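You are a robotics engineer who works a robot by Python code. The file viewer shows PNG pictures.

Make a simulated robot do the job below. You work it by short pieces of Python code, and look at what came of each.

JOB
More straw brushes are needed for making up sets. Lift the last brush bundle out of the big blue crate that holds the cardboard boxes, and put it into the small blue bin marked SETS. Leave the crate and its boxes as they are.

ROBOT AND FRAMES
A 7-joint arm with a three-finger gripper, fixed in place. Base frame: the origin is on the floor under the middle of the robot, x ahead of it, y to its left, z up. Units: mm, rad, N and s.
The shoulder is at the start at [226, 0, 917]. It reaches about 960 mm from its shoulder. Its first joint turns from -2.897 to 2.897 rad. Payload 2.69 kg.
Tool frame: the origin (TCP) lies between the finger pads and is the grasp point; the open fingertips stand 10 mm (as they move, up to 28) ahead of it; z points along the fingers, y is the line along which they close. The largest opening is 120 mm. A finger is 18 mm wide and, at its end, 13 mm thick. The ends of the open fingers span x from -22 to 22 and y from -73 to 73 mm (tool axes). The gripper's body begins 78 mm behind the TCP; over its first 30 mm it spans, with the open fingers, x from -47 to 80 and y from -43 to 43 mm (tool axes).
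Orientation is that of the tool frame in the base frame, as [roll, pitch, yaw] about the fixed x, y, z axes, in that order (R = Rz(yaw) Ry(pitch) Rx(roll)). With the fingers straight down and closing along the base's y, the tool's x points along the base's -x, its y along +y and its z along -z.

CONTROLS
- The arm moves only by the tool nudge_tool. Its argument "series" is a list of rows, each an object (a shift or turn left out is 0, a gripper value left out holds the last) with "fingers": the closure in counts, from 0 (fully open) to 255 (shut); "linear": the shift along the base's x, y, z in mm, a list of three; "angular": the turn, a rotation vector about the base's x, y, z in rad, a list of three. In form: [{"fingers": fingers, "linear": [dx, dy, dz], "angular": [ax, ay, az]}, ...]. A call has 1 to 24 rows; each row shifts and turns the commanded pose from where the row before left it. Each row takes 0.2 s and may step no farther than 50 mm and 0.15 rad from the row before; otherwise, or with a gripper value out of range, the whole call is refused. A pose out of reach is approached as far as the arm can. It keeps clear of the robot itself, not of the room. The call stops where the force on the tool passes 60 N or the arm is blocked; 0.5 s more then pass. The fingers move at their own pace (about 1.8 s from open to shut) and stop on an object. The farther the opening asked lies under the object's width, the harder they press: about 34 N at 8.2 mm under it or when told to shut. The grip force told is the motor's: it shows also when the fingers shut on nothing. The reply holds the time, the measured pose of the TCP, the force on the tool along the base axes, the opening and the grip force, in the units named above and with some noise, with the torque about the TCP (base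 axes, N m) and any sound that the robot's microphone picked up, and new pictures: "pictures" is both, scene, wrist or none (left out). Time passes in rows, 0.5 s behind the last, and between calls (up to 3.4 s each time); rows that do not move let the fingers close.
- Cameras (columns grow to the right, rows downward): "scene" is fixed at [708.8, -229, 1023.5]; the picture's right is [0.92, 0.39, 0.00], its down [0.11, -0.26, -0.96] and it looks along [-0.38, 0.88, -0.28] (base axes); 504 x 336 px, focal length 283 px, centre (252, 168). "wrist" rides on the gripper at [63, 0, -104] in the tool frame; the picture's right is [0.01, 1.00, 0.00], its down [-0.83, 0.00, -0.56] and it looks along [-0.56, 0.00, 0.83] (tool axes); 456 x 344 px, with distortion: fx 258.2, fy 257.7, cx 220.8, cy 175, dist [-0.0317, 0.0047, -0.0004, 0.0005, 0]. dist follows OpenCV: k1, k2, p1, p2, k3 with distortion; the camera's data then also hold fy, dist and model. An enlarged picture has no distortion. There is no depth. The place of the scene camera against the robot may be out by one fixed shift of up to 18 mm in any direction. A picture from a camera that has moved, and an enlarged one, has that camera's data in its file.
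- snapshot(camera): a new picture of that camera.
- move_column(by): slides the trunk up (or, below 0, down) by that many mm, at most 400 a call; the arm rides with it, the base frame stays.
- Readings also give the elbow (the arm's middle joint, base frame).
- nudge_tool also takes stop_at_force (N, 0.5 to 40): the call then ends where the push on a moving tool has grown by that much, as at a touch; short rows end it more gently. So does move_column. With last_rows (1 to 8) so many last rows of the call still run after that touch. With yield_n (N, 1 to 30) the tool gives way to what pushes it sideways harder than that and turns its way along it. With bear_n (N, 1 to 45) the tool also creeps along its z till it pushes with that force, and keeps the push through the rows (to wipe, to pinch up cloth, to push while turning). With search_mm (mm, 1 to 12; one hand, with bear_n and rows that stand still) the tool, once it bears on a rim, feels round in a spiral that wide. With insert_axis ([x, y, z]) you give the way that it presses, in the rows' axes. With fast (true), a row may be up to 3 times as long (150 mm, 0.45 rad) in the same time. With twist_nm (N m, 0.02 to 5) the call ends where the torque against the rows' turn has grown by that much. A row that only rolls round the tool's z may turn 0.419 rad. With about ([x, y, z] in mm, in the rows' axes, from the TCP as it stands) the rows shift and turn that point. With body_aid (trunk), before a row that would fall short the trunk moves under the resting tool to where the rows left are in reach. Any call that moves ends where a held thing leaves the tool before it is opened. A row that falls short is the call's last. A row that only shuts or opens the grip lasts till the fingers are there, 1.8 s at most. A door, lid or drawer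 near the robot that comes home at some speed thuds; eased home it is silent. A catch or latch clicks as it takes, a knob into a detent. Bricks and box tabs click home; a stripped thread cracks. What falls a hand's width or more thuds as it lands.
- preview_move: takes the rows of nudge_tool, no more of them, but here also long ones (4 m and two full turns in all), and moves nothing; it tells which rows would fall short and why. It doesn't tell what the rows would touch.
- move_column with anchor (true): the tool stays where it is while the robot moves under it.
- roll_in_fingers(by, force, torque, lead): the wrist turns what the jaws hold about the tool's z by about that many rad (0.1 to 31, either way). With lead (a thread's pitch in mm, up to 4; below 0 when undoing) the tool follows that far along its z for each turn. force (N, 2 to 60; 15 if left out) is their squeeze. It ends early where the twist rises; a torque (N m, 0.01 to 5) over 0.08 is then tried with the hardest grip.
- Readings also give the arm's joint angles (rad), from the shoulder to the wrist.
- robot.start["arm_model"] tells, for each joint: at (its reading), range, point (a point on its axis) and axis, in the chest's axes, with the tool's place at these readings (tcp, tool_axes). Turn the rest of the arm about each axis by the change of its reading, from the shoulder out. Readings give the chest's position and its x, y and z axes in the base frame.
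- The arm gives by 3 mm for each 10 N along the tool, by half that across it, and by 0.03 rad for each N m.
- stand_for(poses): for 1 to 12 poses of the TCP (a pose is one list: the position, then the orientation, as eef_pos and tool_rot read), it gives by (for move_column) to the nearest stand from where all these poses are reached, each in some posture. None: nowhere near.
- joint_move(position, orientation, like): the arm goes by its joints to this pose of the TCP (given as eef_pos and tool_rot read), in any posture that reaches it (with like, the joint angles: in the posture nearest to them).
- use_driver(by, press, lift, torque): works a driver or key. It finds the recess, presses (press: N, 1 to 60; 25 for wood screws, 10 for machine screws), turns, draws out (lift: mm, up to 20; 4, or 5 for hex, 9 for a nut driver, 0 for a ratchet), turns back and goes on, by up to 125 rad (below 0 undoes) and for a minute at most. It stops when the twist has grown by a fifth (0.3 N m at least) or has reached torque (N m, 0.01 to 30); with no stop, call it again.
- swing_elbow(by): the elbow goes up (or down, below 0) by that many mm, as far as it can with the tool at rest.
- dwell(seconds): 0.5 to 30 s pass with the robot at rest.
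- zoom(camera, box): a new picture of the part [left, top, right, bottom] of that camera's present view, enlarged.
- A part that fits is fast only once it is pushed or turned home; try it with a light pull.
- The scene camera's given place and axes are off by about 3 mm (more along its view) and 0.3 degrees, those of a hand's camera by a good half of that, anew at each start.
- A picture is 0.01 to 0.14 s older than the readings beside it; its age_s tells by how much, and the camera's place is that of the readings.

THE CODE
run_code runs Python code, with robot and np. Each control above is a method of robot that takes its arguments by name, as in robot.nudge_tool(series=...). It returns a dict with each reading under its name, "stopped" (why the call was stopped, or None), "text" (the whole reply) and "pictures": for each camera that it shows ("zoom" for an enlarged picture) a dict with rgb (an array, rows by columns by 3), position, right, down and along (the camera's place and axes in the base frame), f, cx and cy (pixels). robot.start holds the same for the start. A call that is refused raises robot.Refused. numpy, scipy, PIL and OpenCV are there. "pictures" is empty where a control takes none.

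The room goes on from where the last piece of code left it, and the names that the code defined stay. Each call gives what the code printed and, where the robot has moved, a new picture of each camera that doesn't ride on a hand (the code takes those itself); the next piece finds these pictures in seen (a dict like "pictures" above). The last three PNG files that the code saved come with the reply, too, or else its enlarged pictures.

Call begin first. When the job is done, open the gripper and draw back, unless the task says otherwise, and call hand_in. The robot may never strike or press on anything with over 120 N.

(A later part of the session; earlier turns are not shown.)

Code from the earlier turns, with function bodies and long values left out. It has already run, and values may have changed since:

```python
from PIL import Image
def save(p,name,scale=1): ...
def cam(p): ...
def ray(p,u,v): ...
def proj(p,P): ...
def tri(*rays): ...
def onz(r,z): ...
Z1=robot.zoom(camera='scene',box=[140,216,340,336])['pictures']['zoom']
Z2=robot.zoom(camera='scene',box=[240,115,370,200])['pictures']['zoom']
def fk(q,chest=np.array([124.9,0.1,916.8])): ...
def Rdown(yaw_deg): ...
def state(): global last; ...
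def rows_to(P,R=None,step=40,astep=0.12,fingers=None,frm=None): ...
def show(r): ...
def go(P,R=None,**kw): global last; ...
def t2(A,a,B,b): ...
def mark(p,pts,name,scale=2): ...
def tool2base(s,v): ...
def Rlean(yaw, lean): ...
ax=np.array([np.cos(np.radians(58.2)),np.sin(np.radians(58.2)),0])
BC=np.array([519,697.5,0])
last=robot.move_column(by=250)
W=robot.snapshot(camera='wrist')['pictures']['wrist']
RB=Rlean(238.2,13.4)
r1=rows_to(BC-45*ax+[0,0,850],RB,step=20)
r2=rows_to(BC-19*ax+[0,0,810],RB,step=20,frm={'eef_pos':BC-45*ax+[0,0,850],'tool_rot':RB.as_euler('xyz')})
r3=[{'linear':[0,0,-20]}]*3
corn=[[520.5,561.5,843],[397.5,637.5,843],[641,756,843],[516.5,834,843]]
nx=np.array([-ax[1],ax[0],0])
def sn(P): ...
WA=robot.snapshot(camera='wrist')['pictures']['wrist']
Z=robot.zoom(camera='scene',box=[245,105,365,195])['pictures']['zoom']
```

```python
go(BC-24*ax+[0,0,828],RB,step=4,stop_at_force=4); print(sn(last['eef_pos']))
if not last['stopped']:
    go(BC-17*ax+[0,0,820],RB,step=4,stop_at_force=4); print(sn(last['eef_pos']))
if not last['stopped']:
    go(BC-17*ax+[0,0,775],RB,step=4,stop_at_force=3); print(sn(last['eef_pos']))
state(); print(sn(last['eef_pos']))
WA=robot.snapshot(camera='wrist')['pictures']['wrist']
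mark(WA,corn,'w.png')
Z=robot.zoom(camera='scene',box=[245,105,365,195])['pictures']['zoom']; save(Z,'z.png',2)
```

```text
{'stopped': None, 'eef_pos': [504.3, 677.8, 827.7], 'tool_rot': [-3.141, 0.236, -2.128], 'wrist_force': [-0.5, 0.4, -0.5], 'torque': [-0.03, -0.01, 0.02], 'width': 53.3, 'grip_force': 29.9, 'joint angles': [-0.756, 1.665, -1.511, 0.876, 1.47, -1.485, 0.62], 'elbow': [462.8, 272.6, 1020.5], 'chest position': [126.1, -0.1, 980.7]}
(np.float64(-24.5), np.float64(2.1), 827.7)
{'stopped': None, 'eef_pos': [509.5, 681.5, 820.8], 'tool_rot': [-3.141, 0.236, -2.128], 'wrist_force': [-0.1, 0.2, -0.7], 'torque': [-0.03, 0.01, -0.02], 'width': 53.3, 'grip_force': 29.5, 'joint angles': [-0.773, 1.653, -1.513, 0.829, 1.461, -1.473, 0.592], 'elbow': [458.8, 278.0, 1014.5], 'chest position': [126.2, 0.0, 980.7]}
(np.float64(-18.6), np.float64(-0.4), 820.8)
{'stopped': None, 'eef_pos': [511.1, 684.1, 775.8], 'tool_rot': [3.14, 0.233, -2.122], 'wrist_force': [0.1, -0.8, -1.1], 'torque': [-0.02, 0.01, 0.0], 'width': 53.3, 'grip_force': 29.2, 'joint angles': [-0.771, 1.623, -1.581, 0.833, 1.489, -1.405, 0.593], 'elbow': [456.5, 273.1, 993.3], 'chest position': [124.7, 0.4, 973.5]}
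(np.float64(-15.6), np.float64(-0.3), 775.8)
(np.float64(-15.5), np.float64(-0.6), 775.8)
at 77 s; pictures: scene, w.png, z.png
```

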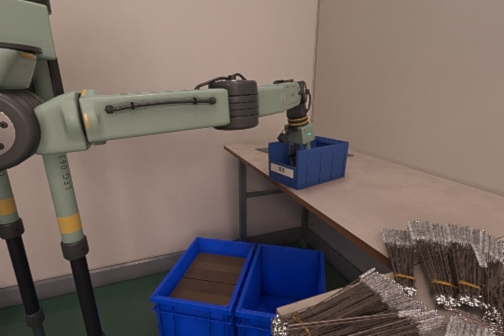

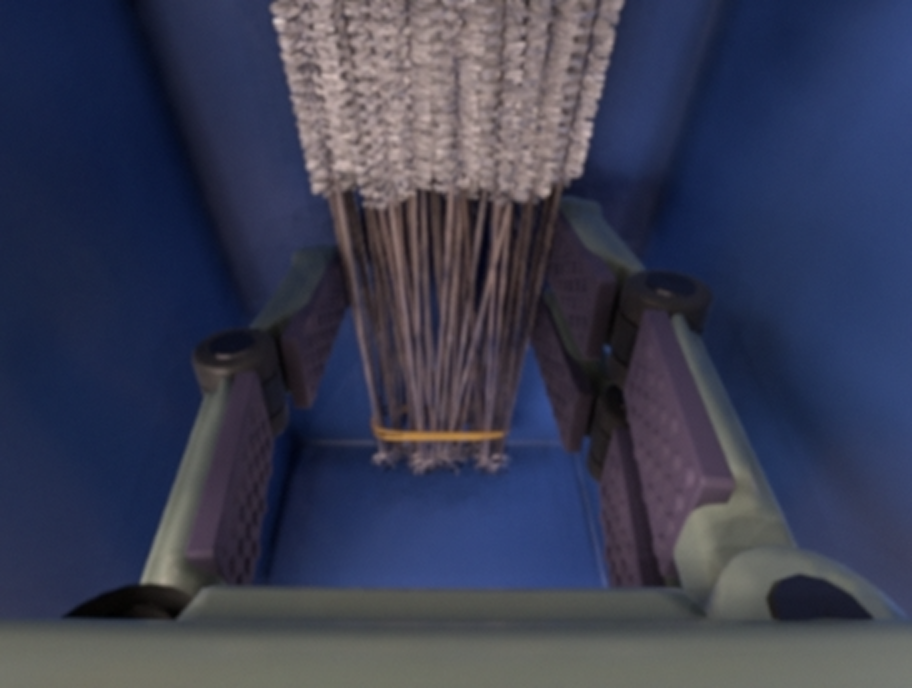

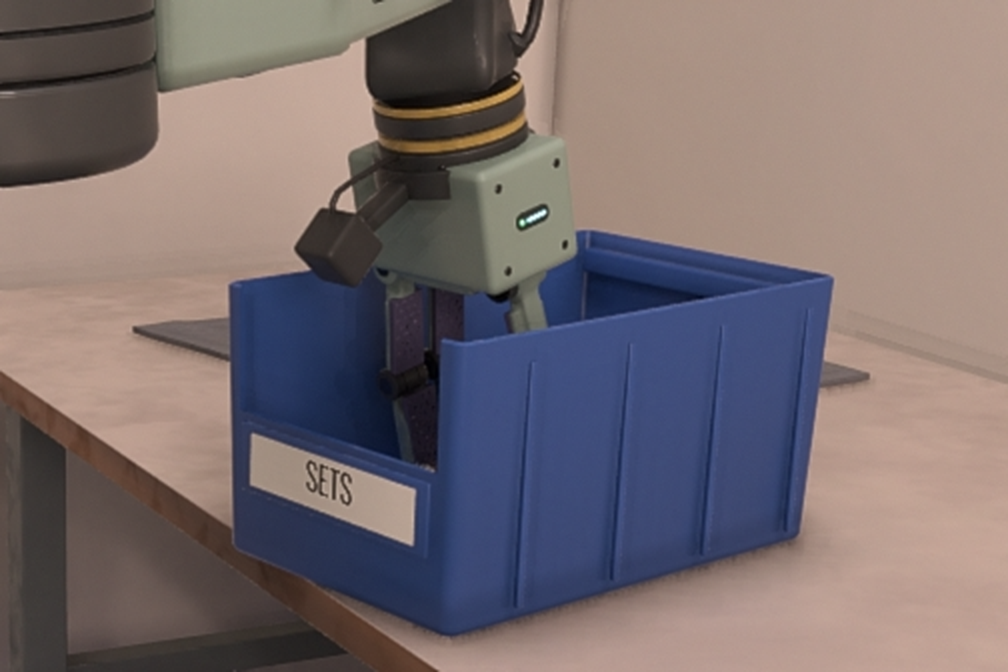

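```python
last=robot.nudge_tool(series=[{'linear':[-0.03,-0.05,-1.5]}]*24,stop_at_force=3); show(last); print(sn(last['eef_pos']))
last=robot.dwell(seconds=1.0); show(last)
WA=robot.snapshot(camera='wrist')['pictures']['wrist']; save(WA,'w.png',2)
Z=robot.zoom(camera='scene',box=[245,105,365,195])['pictures']['zoom']; save(Z,'z.png',2)
```

```text
{'stopped': "stopped in row 15: the force on the tool changed by as much as was asked; the commanded pose now lies on the row's line, as far along as the tool got", 'eef_pos': [511.1, 683.1, 756.9], 'tool_rot': [3.138, 0.234, -2.122], 'wrist_force': [0.7, -0.1, 1.1], 'torque': [0.04, -0.03, -0.02], 'width': 53.3, 'grip_force': 29.5, 'joint angles': [-0.764, 1.593, -1.581, 0.846, 1.466, -1.382, 0.604], 'elbow': [461.6, 274.7, 981.6], 'chest position': [124.7, 0.4, 973.5]}
(np.float64(-16.4), np.float64(-0.9), 756.9)
{'stopped': None, 'eef_pos': [511.1, 683.1, 756.9], 'tool_rot': [3.138, 0.234, -2.122], 'wrist_force': [0.2, -1.1, -0.2], 'torque': [0.14, -0.04, 0.02], 'width': 53.3, 'grip_force': 29.4, 'joint angles': [-0.764, 1.593, -1.581, 0.846, 1.466, -1.382, 0.604], 'elbow': [461.6, 274.7, 981.6], 'chest position': [124.7, 0.4, 973.5]}
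at 82 s; pictures: scene, w.png, z.png
```

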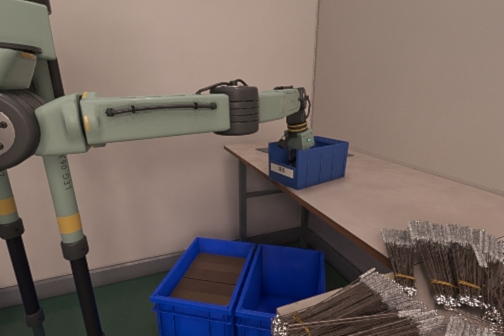

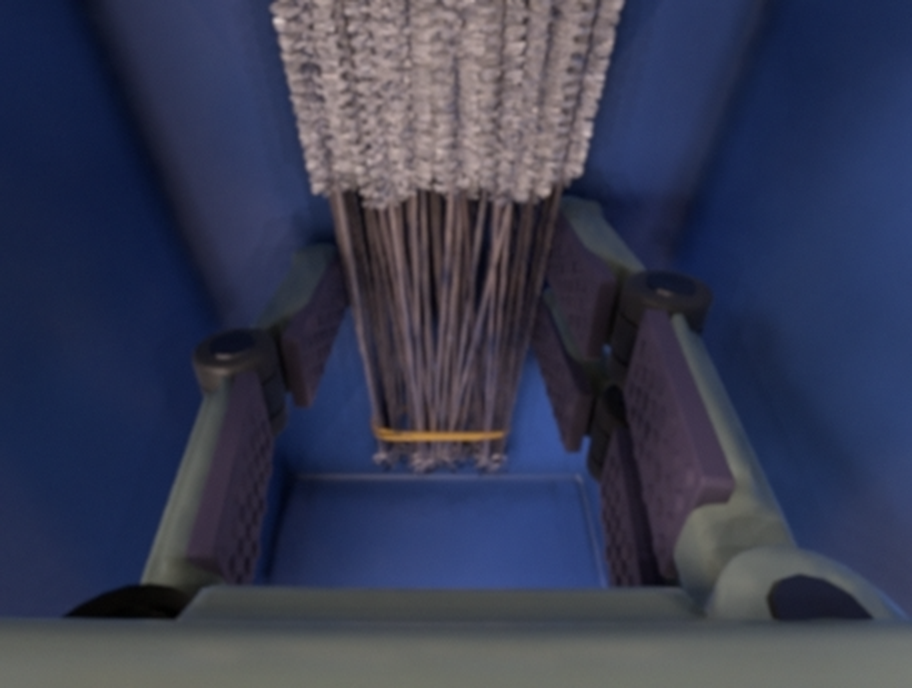

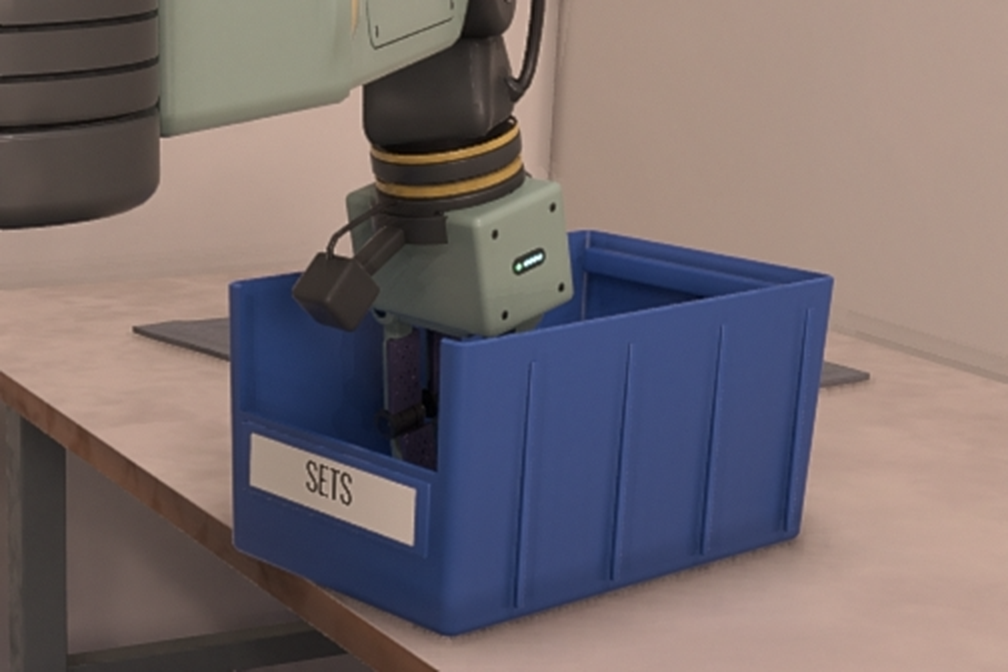

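```python
last=robot.nudge_tool(series=[{'fingers':140},{},{'fingers':102},{},{}]); show(last)
go(BC-18*ax+[0,0,800],RB,step=5,stop_at_force=4); print(sn(last['eef_pos']))
WA=robot.snapshot(camera='wrist')['pictures']['wrist']; save(WA,'w0.png',2)
if not last['stopped']:
    go(BC-45*ax+[0,0,900],RB,step=10); print(sn(last['eef_pos']))
WA=robot.snapshot(camera='wrist')['pictures']['wrist']; mark(WA,corn,'w.png')
```

```text
{'stopped': None, 'eef_pos': [511.2, 683.1, 756.6], 'tool_rot': [3.138, 0.23, -2.121], 'wrist_force': [0.4, -0.3, -0.5], 'torque': [-0.01, 0.0, 0.0], 'width': 71.9, 'grip_force': 0.1, 'joint angles': [-0.768, 1.592, -1.58, 0.841, 1.466, -1.386, 0.6], 'elbow': [461.6, 274.7, 981.6], 'chest position': [124.7, 0.4, 973.5]}
{'stopped': None, 'eef_pos': [508.3, 682.6, 798.1], 'tool_rot': [-3.137, 0.227, -2.129], 'wrist_force': [-0.5, -0.1, -0.9], 'torque': [0.04, 0.01, 0.02], 'width': 71.9, 'grip_force': 0.1, 'joint angles': [-0.782, 1.642, -1.541, 0.82, 1.473, -1.456, 0.595], 'elbow': [457.3, 275.4, 1001.5], 'chest position': [124.7, 0.4, 973.5]}
(np.float64(-18.3), np.float64(1.2), 798.1)
{'stopped': None, 'eef_pos': [496.0, 658.4, 904.0], 'tool_rot': [3.139, 0.235, -2.131], 'wrist_force': [0.1, -0.1, -0.3], 'torque': [0.0, 0.01, 0.01], 'width': 71.9, 'grip_force': 0.0, 'joint angles': [-0.714, 1.758, -1.45, 0.944, 1.513, -1.588, 0.649], 'elbow': [470.2, 256.1, 1052.6], 'chest position': [126.7, -1.1, 985.5]}
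(np.float64(-45.4), np.float64(-1.1), 904.0)
at 88 s; pictures: scene, w0.png, w.png
```

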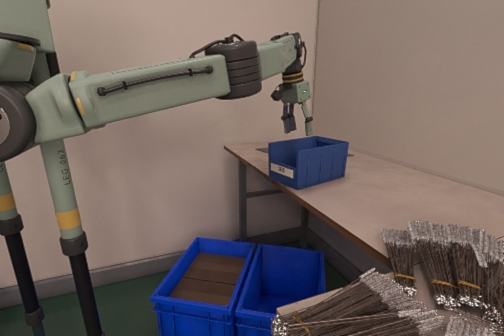

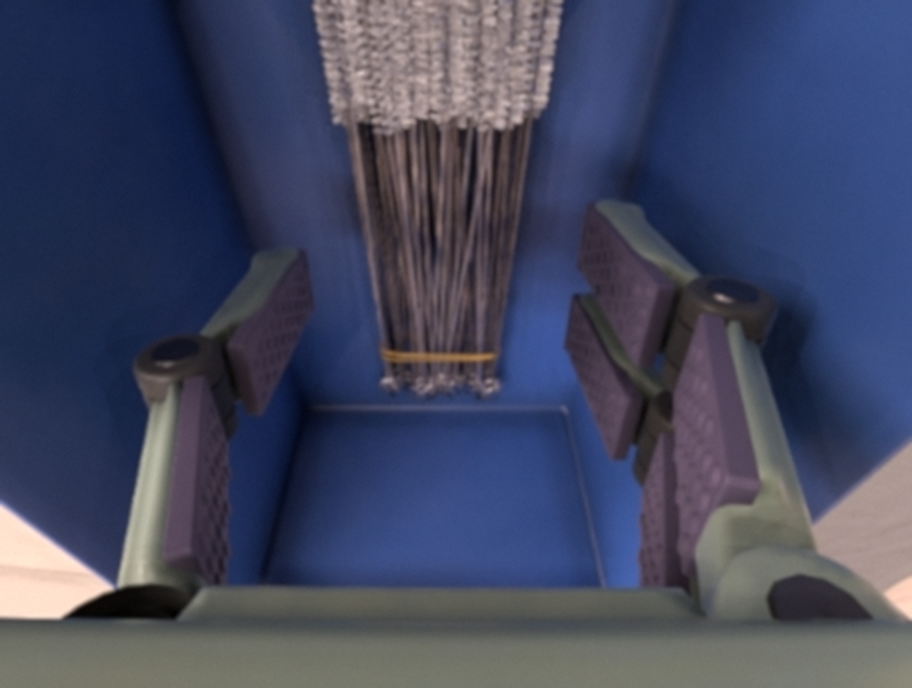

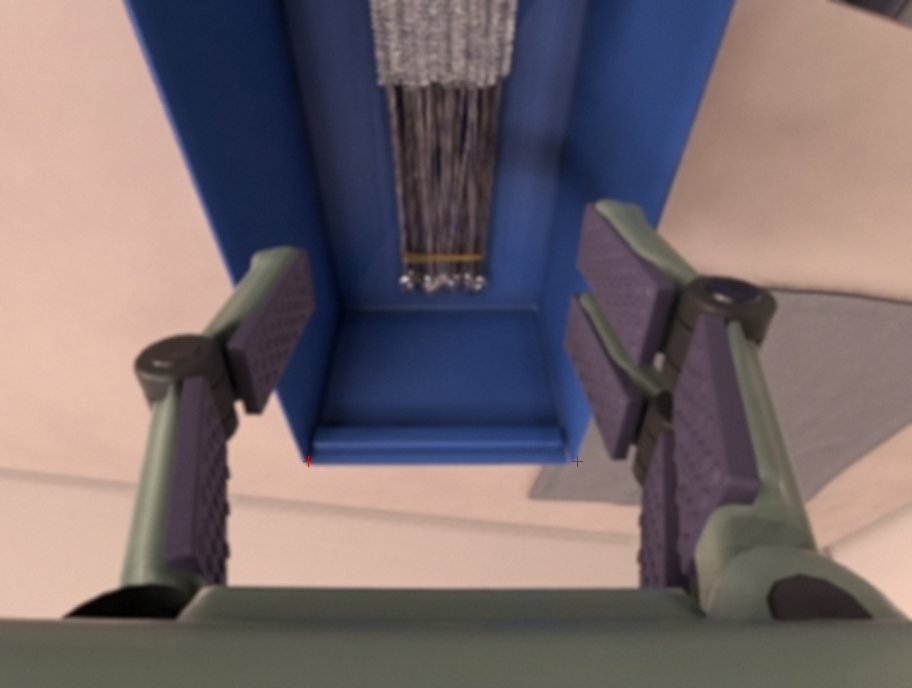

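```python
go(BC-110*ax+[0,0,1000],Rlean(238.2,3),step=20,fingers=0)
state()
WA=robot.snapshot(camera='wrist')['pictures']['wrist']; mark(WA,corn,'w.png')
go([340,480,1020],Rlean(238.2,3),step=25)
last=robot.dwell(seconds=2); show(last)
ZF=robot.zoom(camera='scene',box=[140,216,340,336])['pictures']['zoom']
ZG=robot.zoom(camera='scene',box=[240,115,370,200])['pictures']['zoom']
Image.fromarray(np.vstack([np.hstack([Z1['rgb'],ZF['rgb']]),np.hstack([Z2['rgb'],ZG['rgb']])]).astype(np.uint8)).save('cmp.png')
```

```text
{'stopped': None, 'eef_pos': [460.8, 603.3, 998.6], 'tool_rot': [-3.14, 0.058, -2.121], 'wrist_force': [-0.4, 0.5, -0.6], 'torque': [-0.01, 0.01, -0.01], 'width': 119.6, 'grip_force': 0.2, 'joint angles': [-0.737, 1.895, -1.375, 0.883, 1.67, -1.878, 0.644], 'elbow': [451.5, 252.1, 1102.5], 'chest position': [126.4, 0.6, 983.0]}
{'stopped': None, 'eef_pos': [337.8, 477.9, 1021.3], 'tool_rot': [3.141, 0.058, -2.121], 'wrist_force': [0.0, 0.6, -0.1], 'torque': [0.0, 0.02, 0.0], 'width': 119.6, 'grip_force': 0.0, 'joint angles': [-0.475, 1.932, -1.187, 1.602, 1.911, -1.895, 1.18], 'elbow': [506.6, 182.1, 1120.5], 'chest position': [126.4, 0.0, 981.9]}
{'stopped': None, 'eef_pos': [338.0, 478.2, 1021.2], 'tool_rot': [3.14, 0.053, -2.121], 'wrist_force': [-0.5, -0.7, 0.2], 'torque': [0.0, -0.02, 0.0], 'width': 119.6, 'grip_force': 0.2, 'joint angles': [-0.476, 1.93, -1.187, 1.599, 1.913, -1.897, 1.178], 'elbow': [506.9, 183.0, 1122.1], 'chest position': [126.4, -0.1, 981.9]}
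at 94 s; pictures: scene, w.png, cmp.png
```

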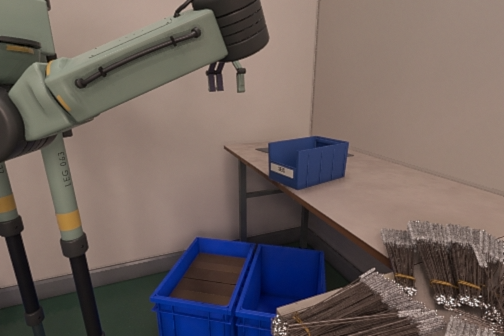

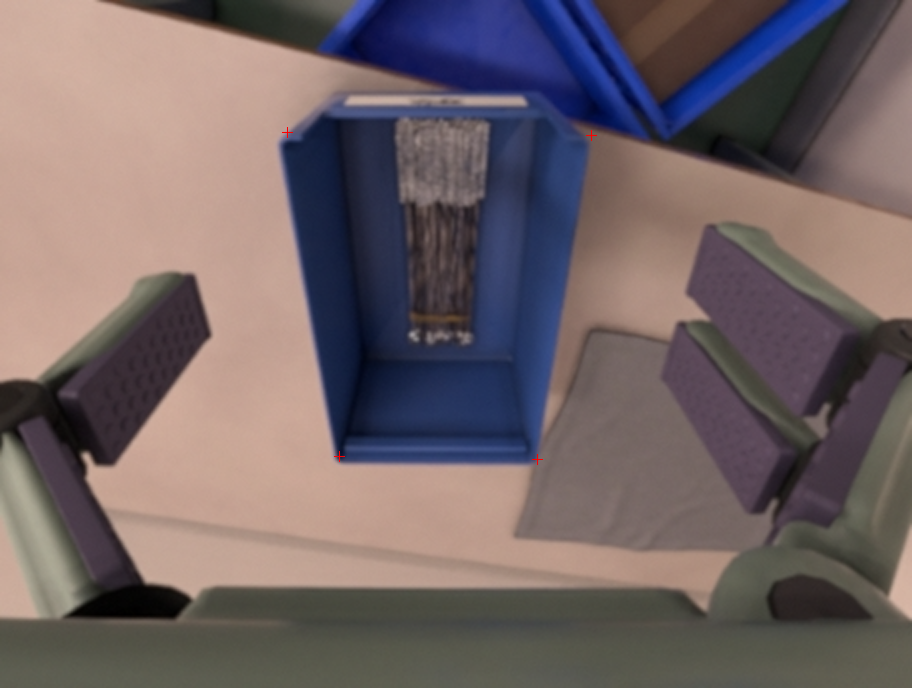

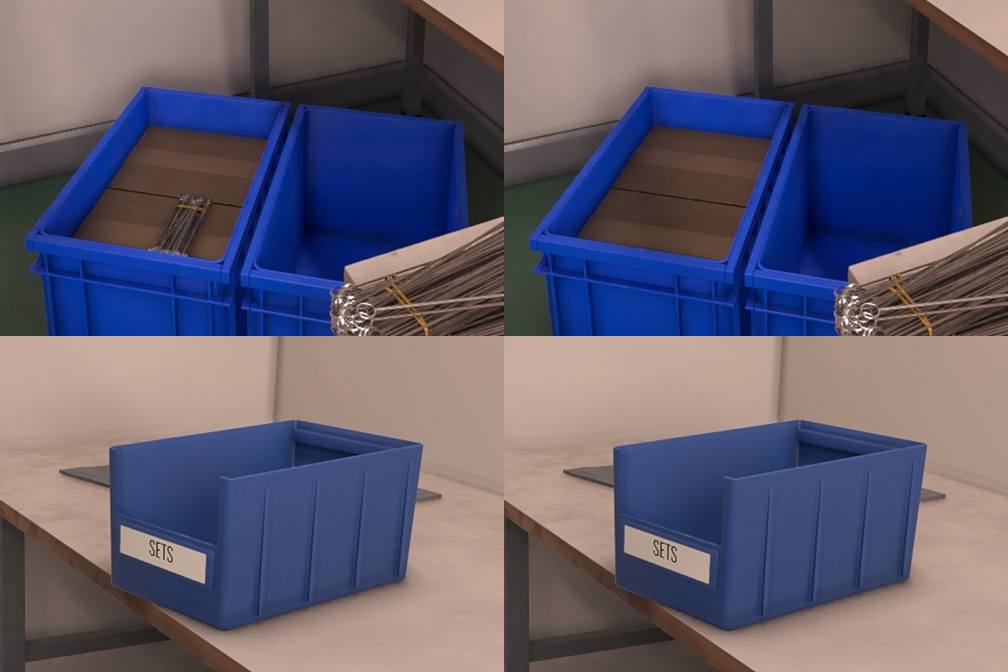

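Request:
hand_in()

```text
Handed in.
```

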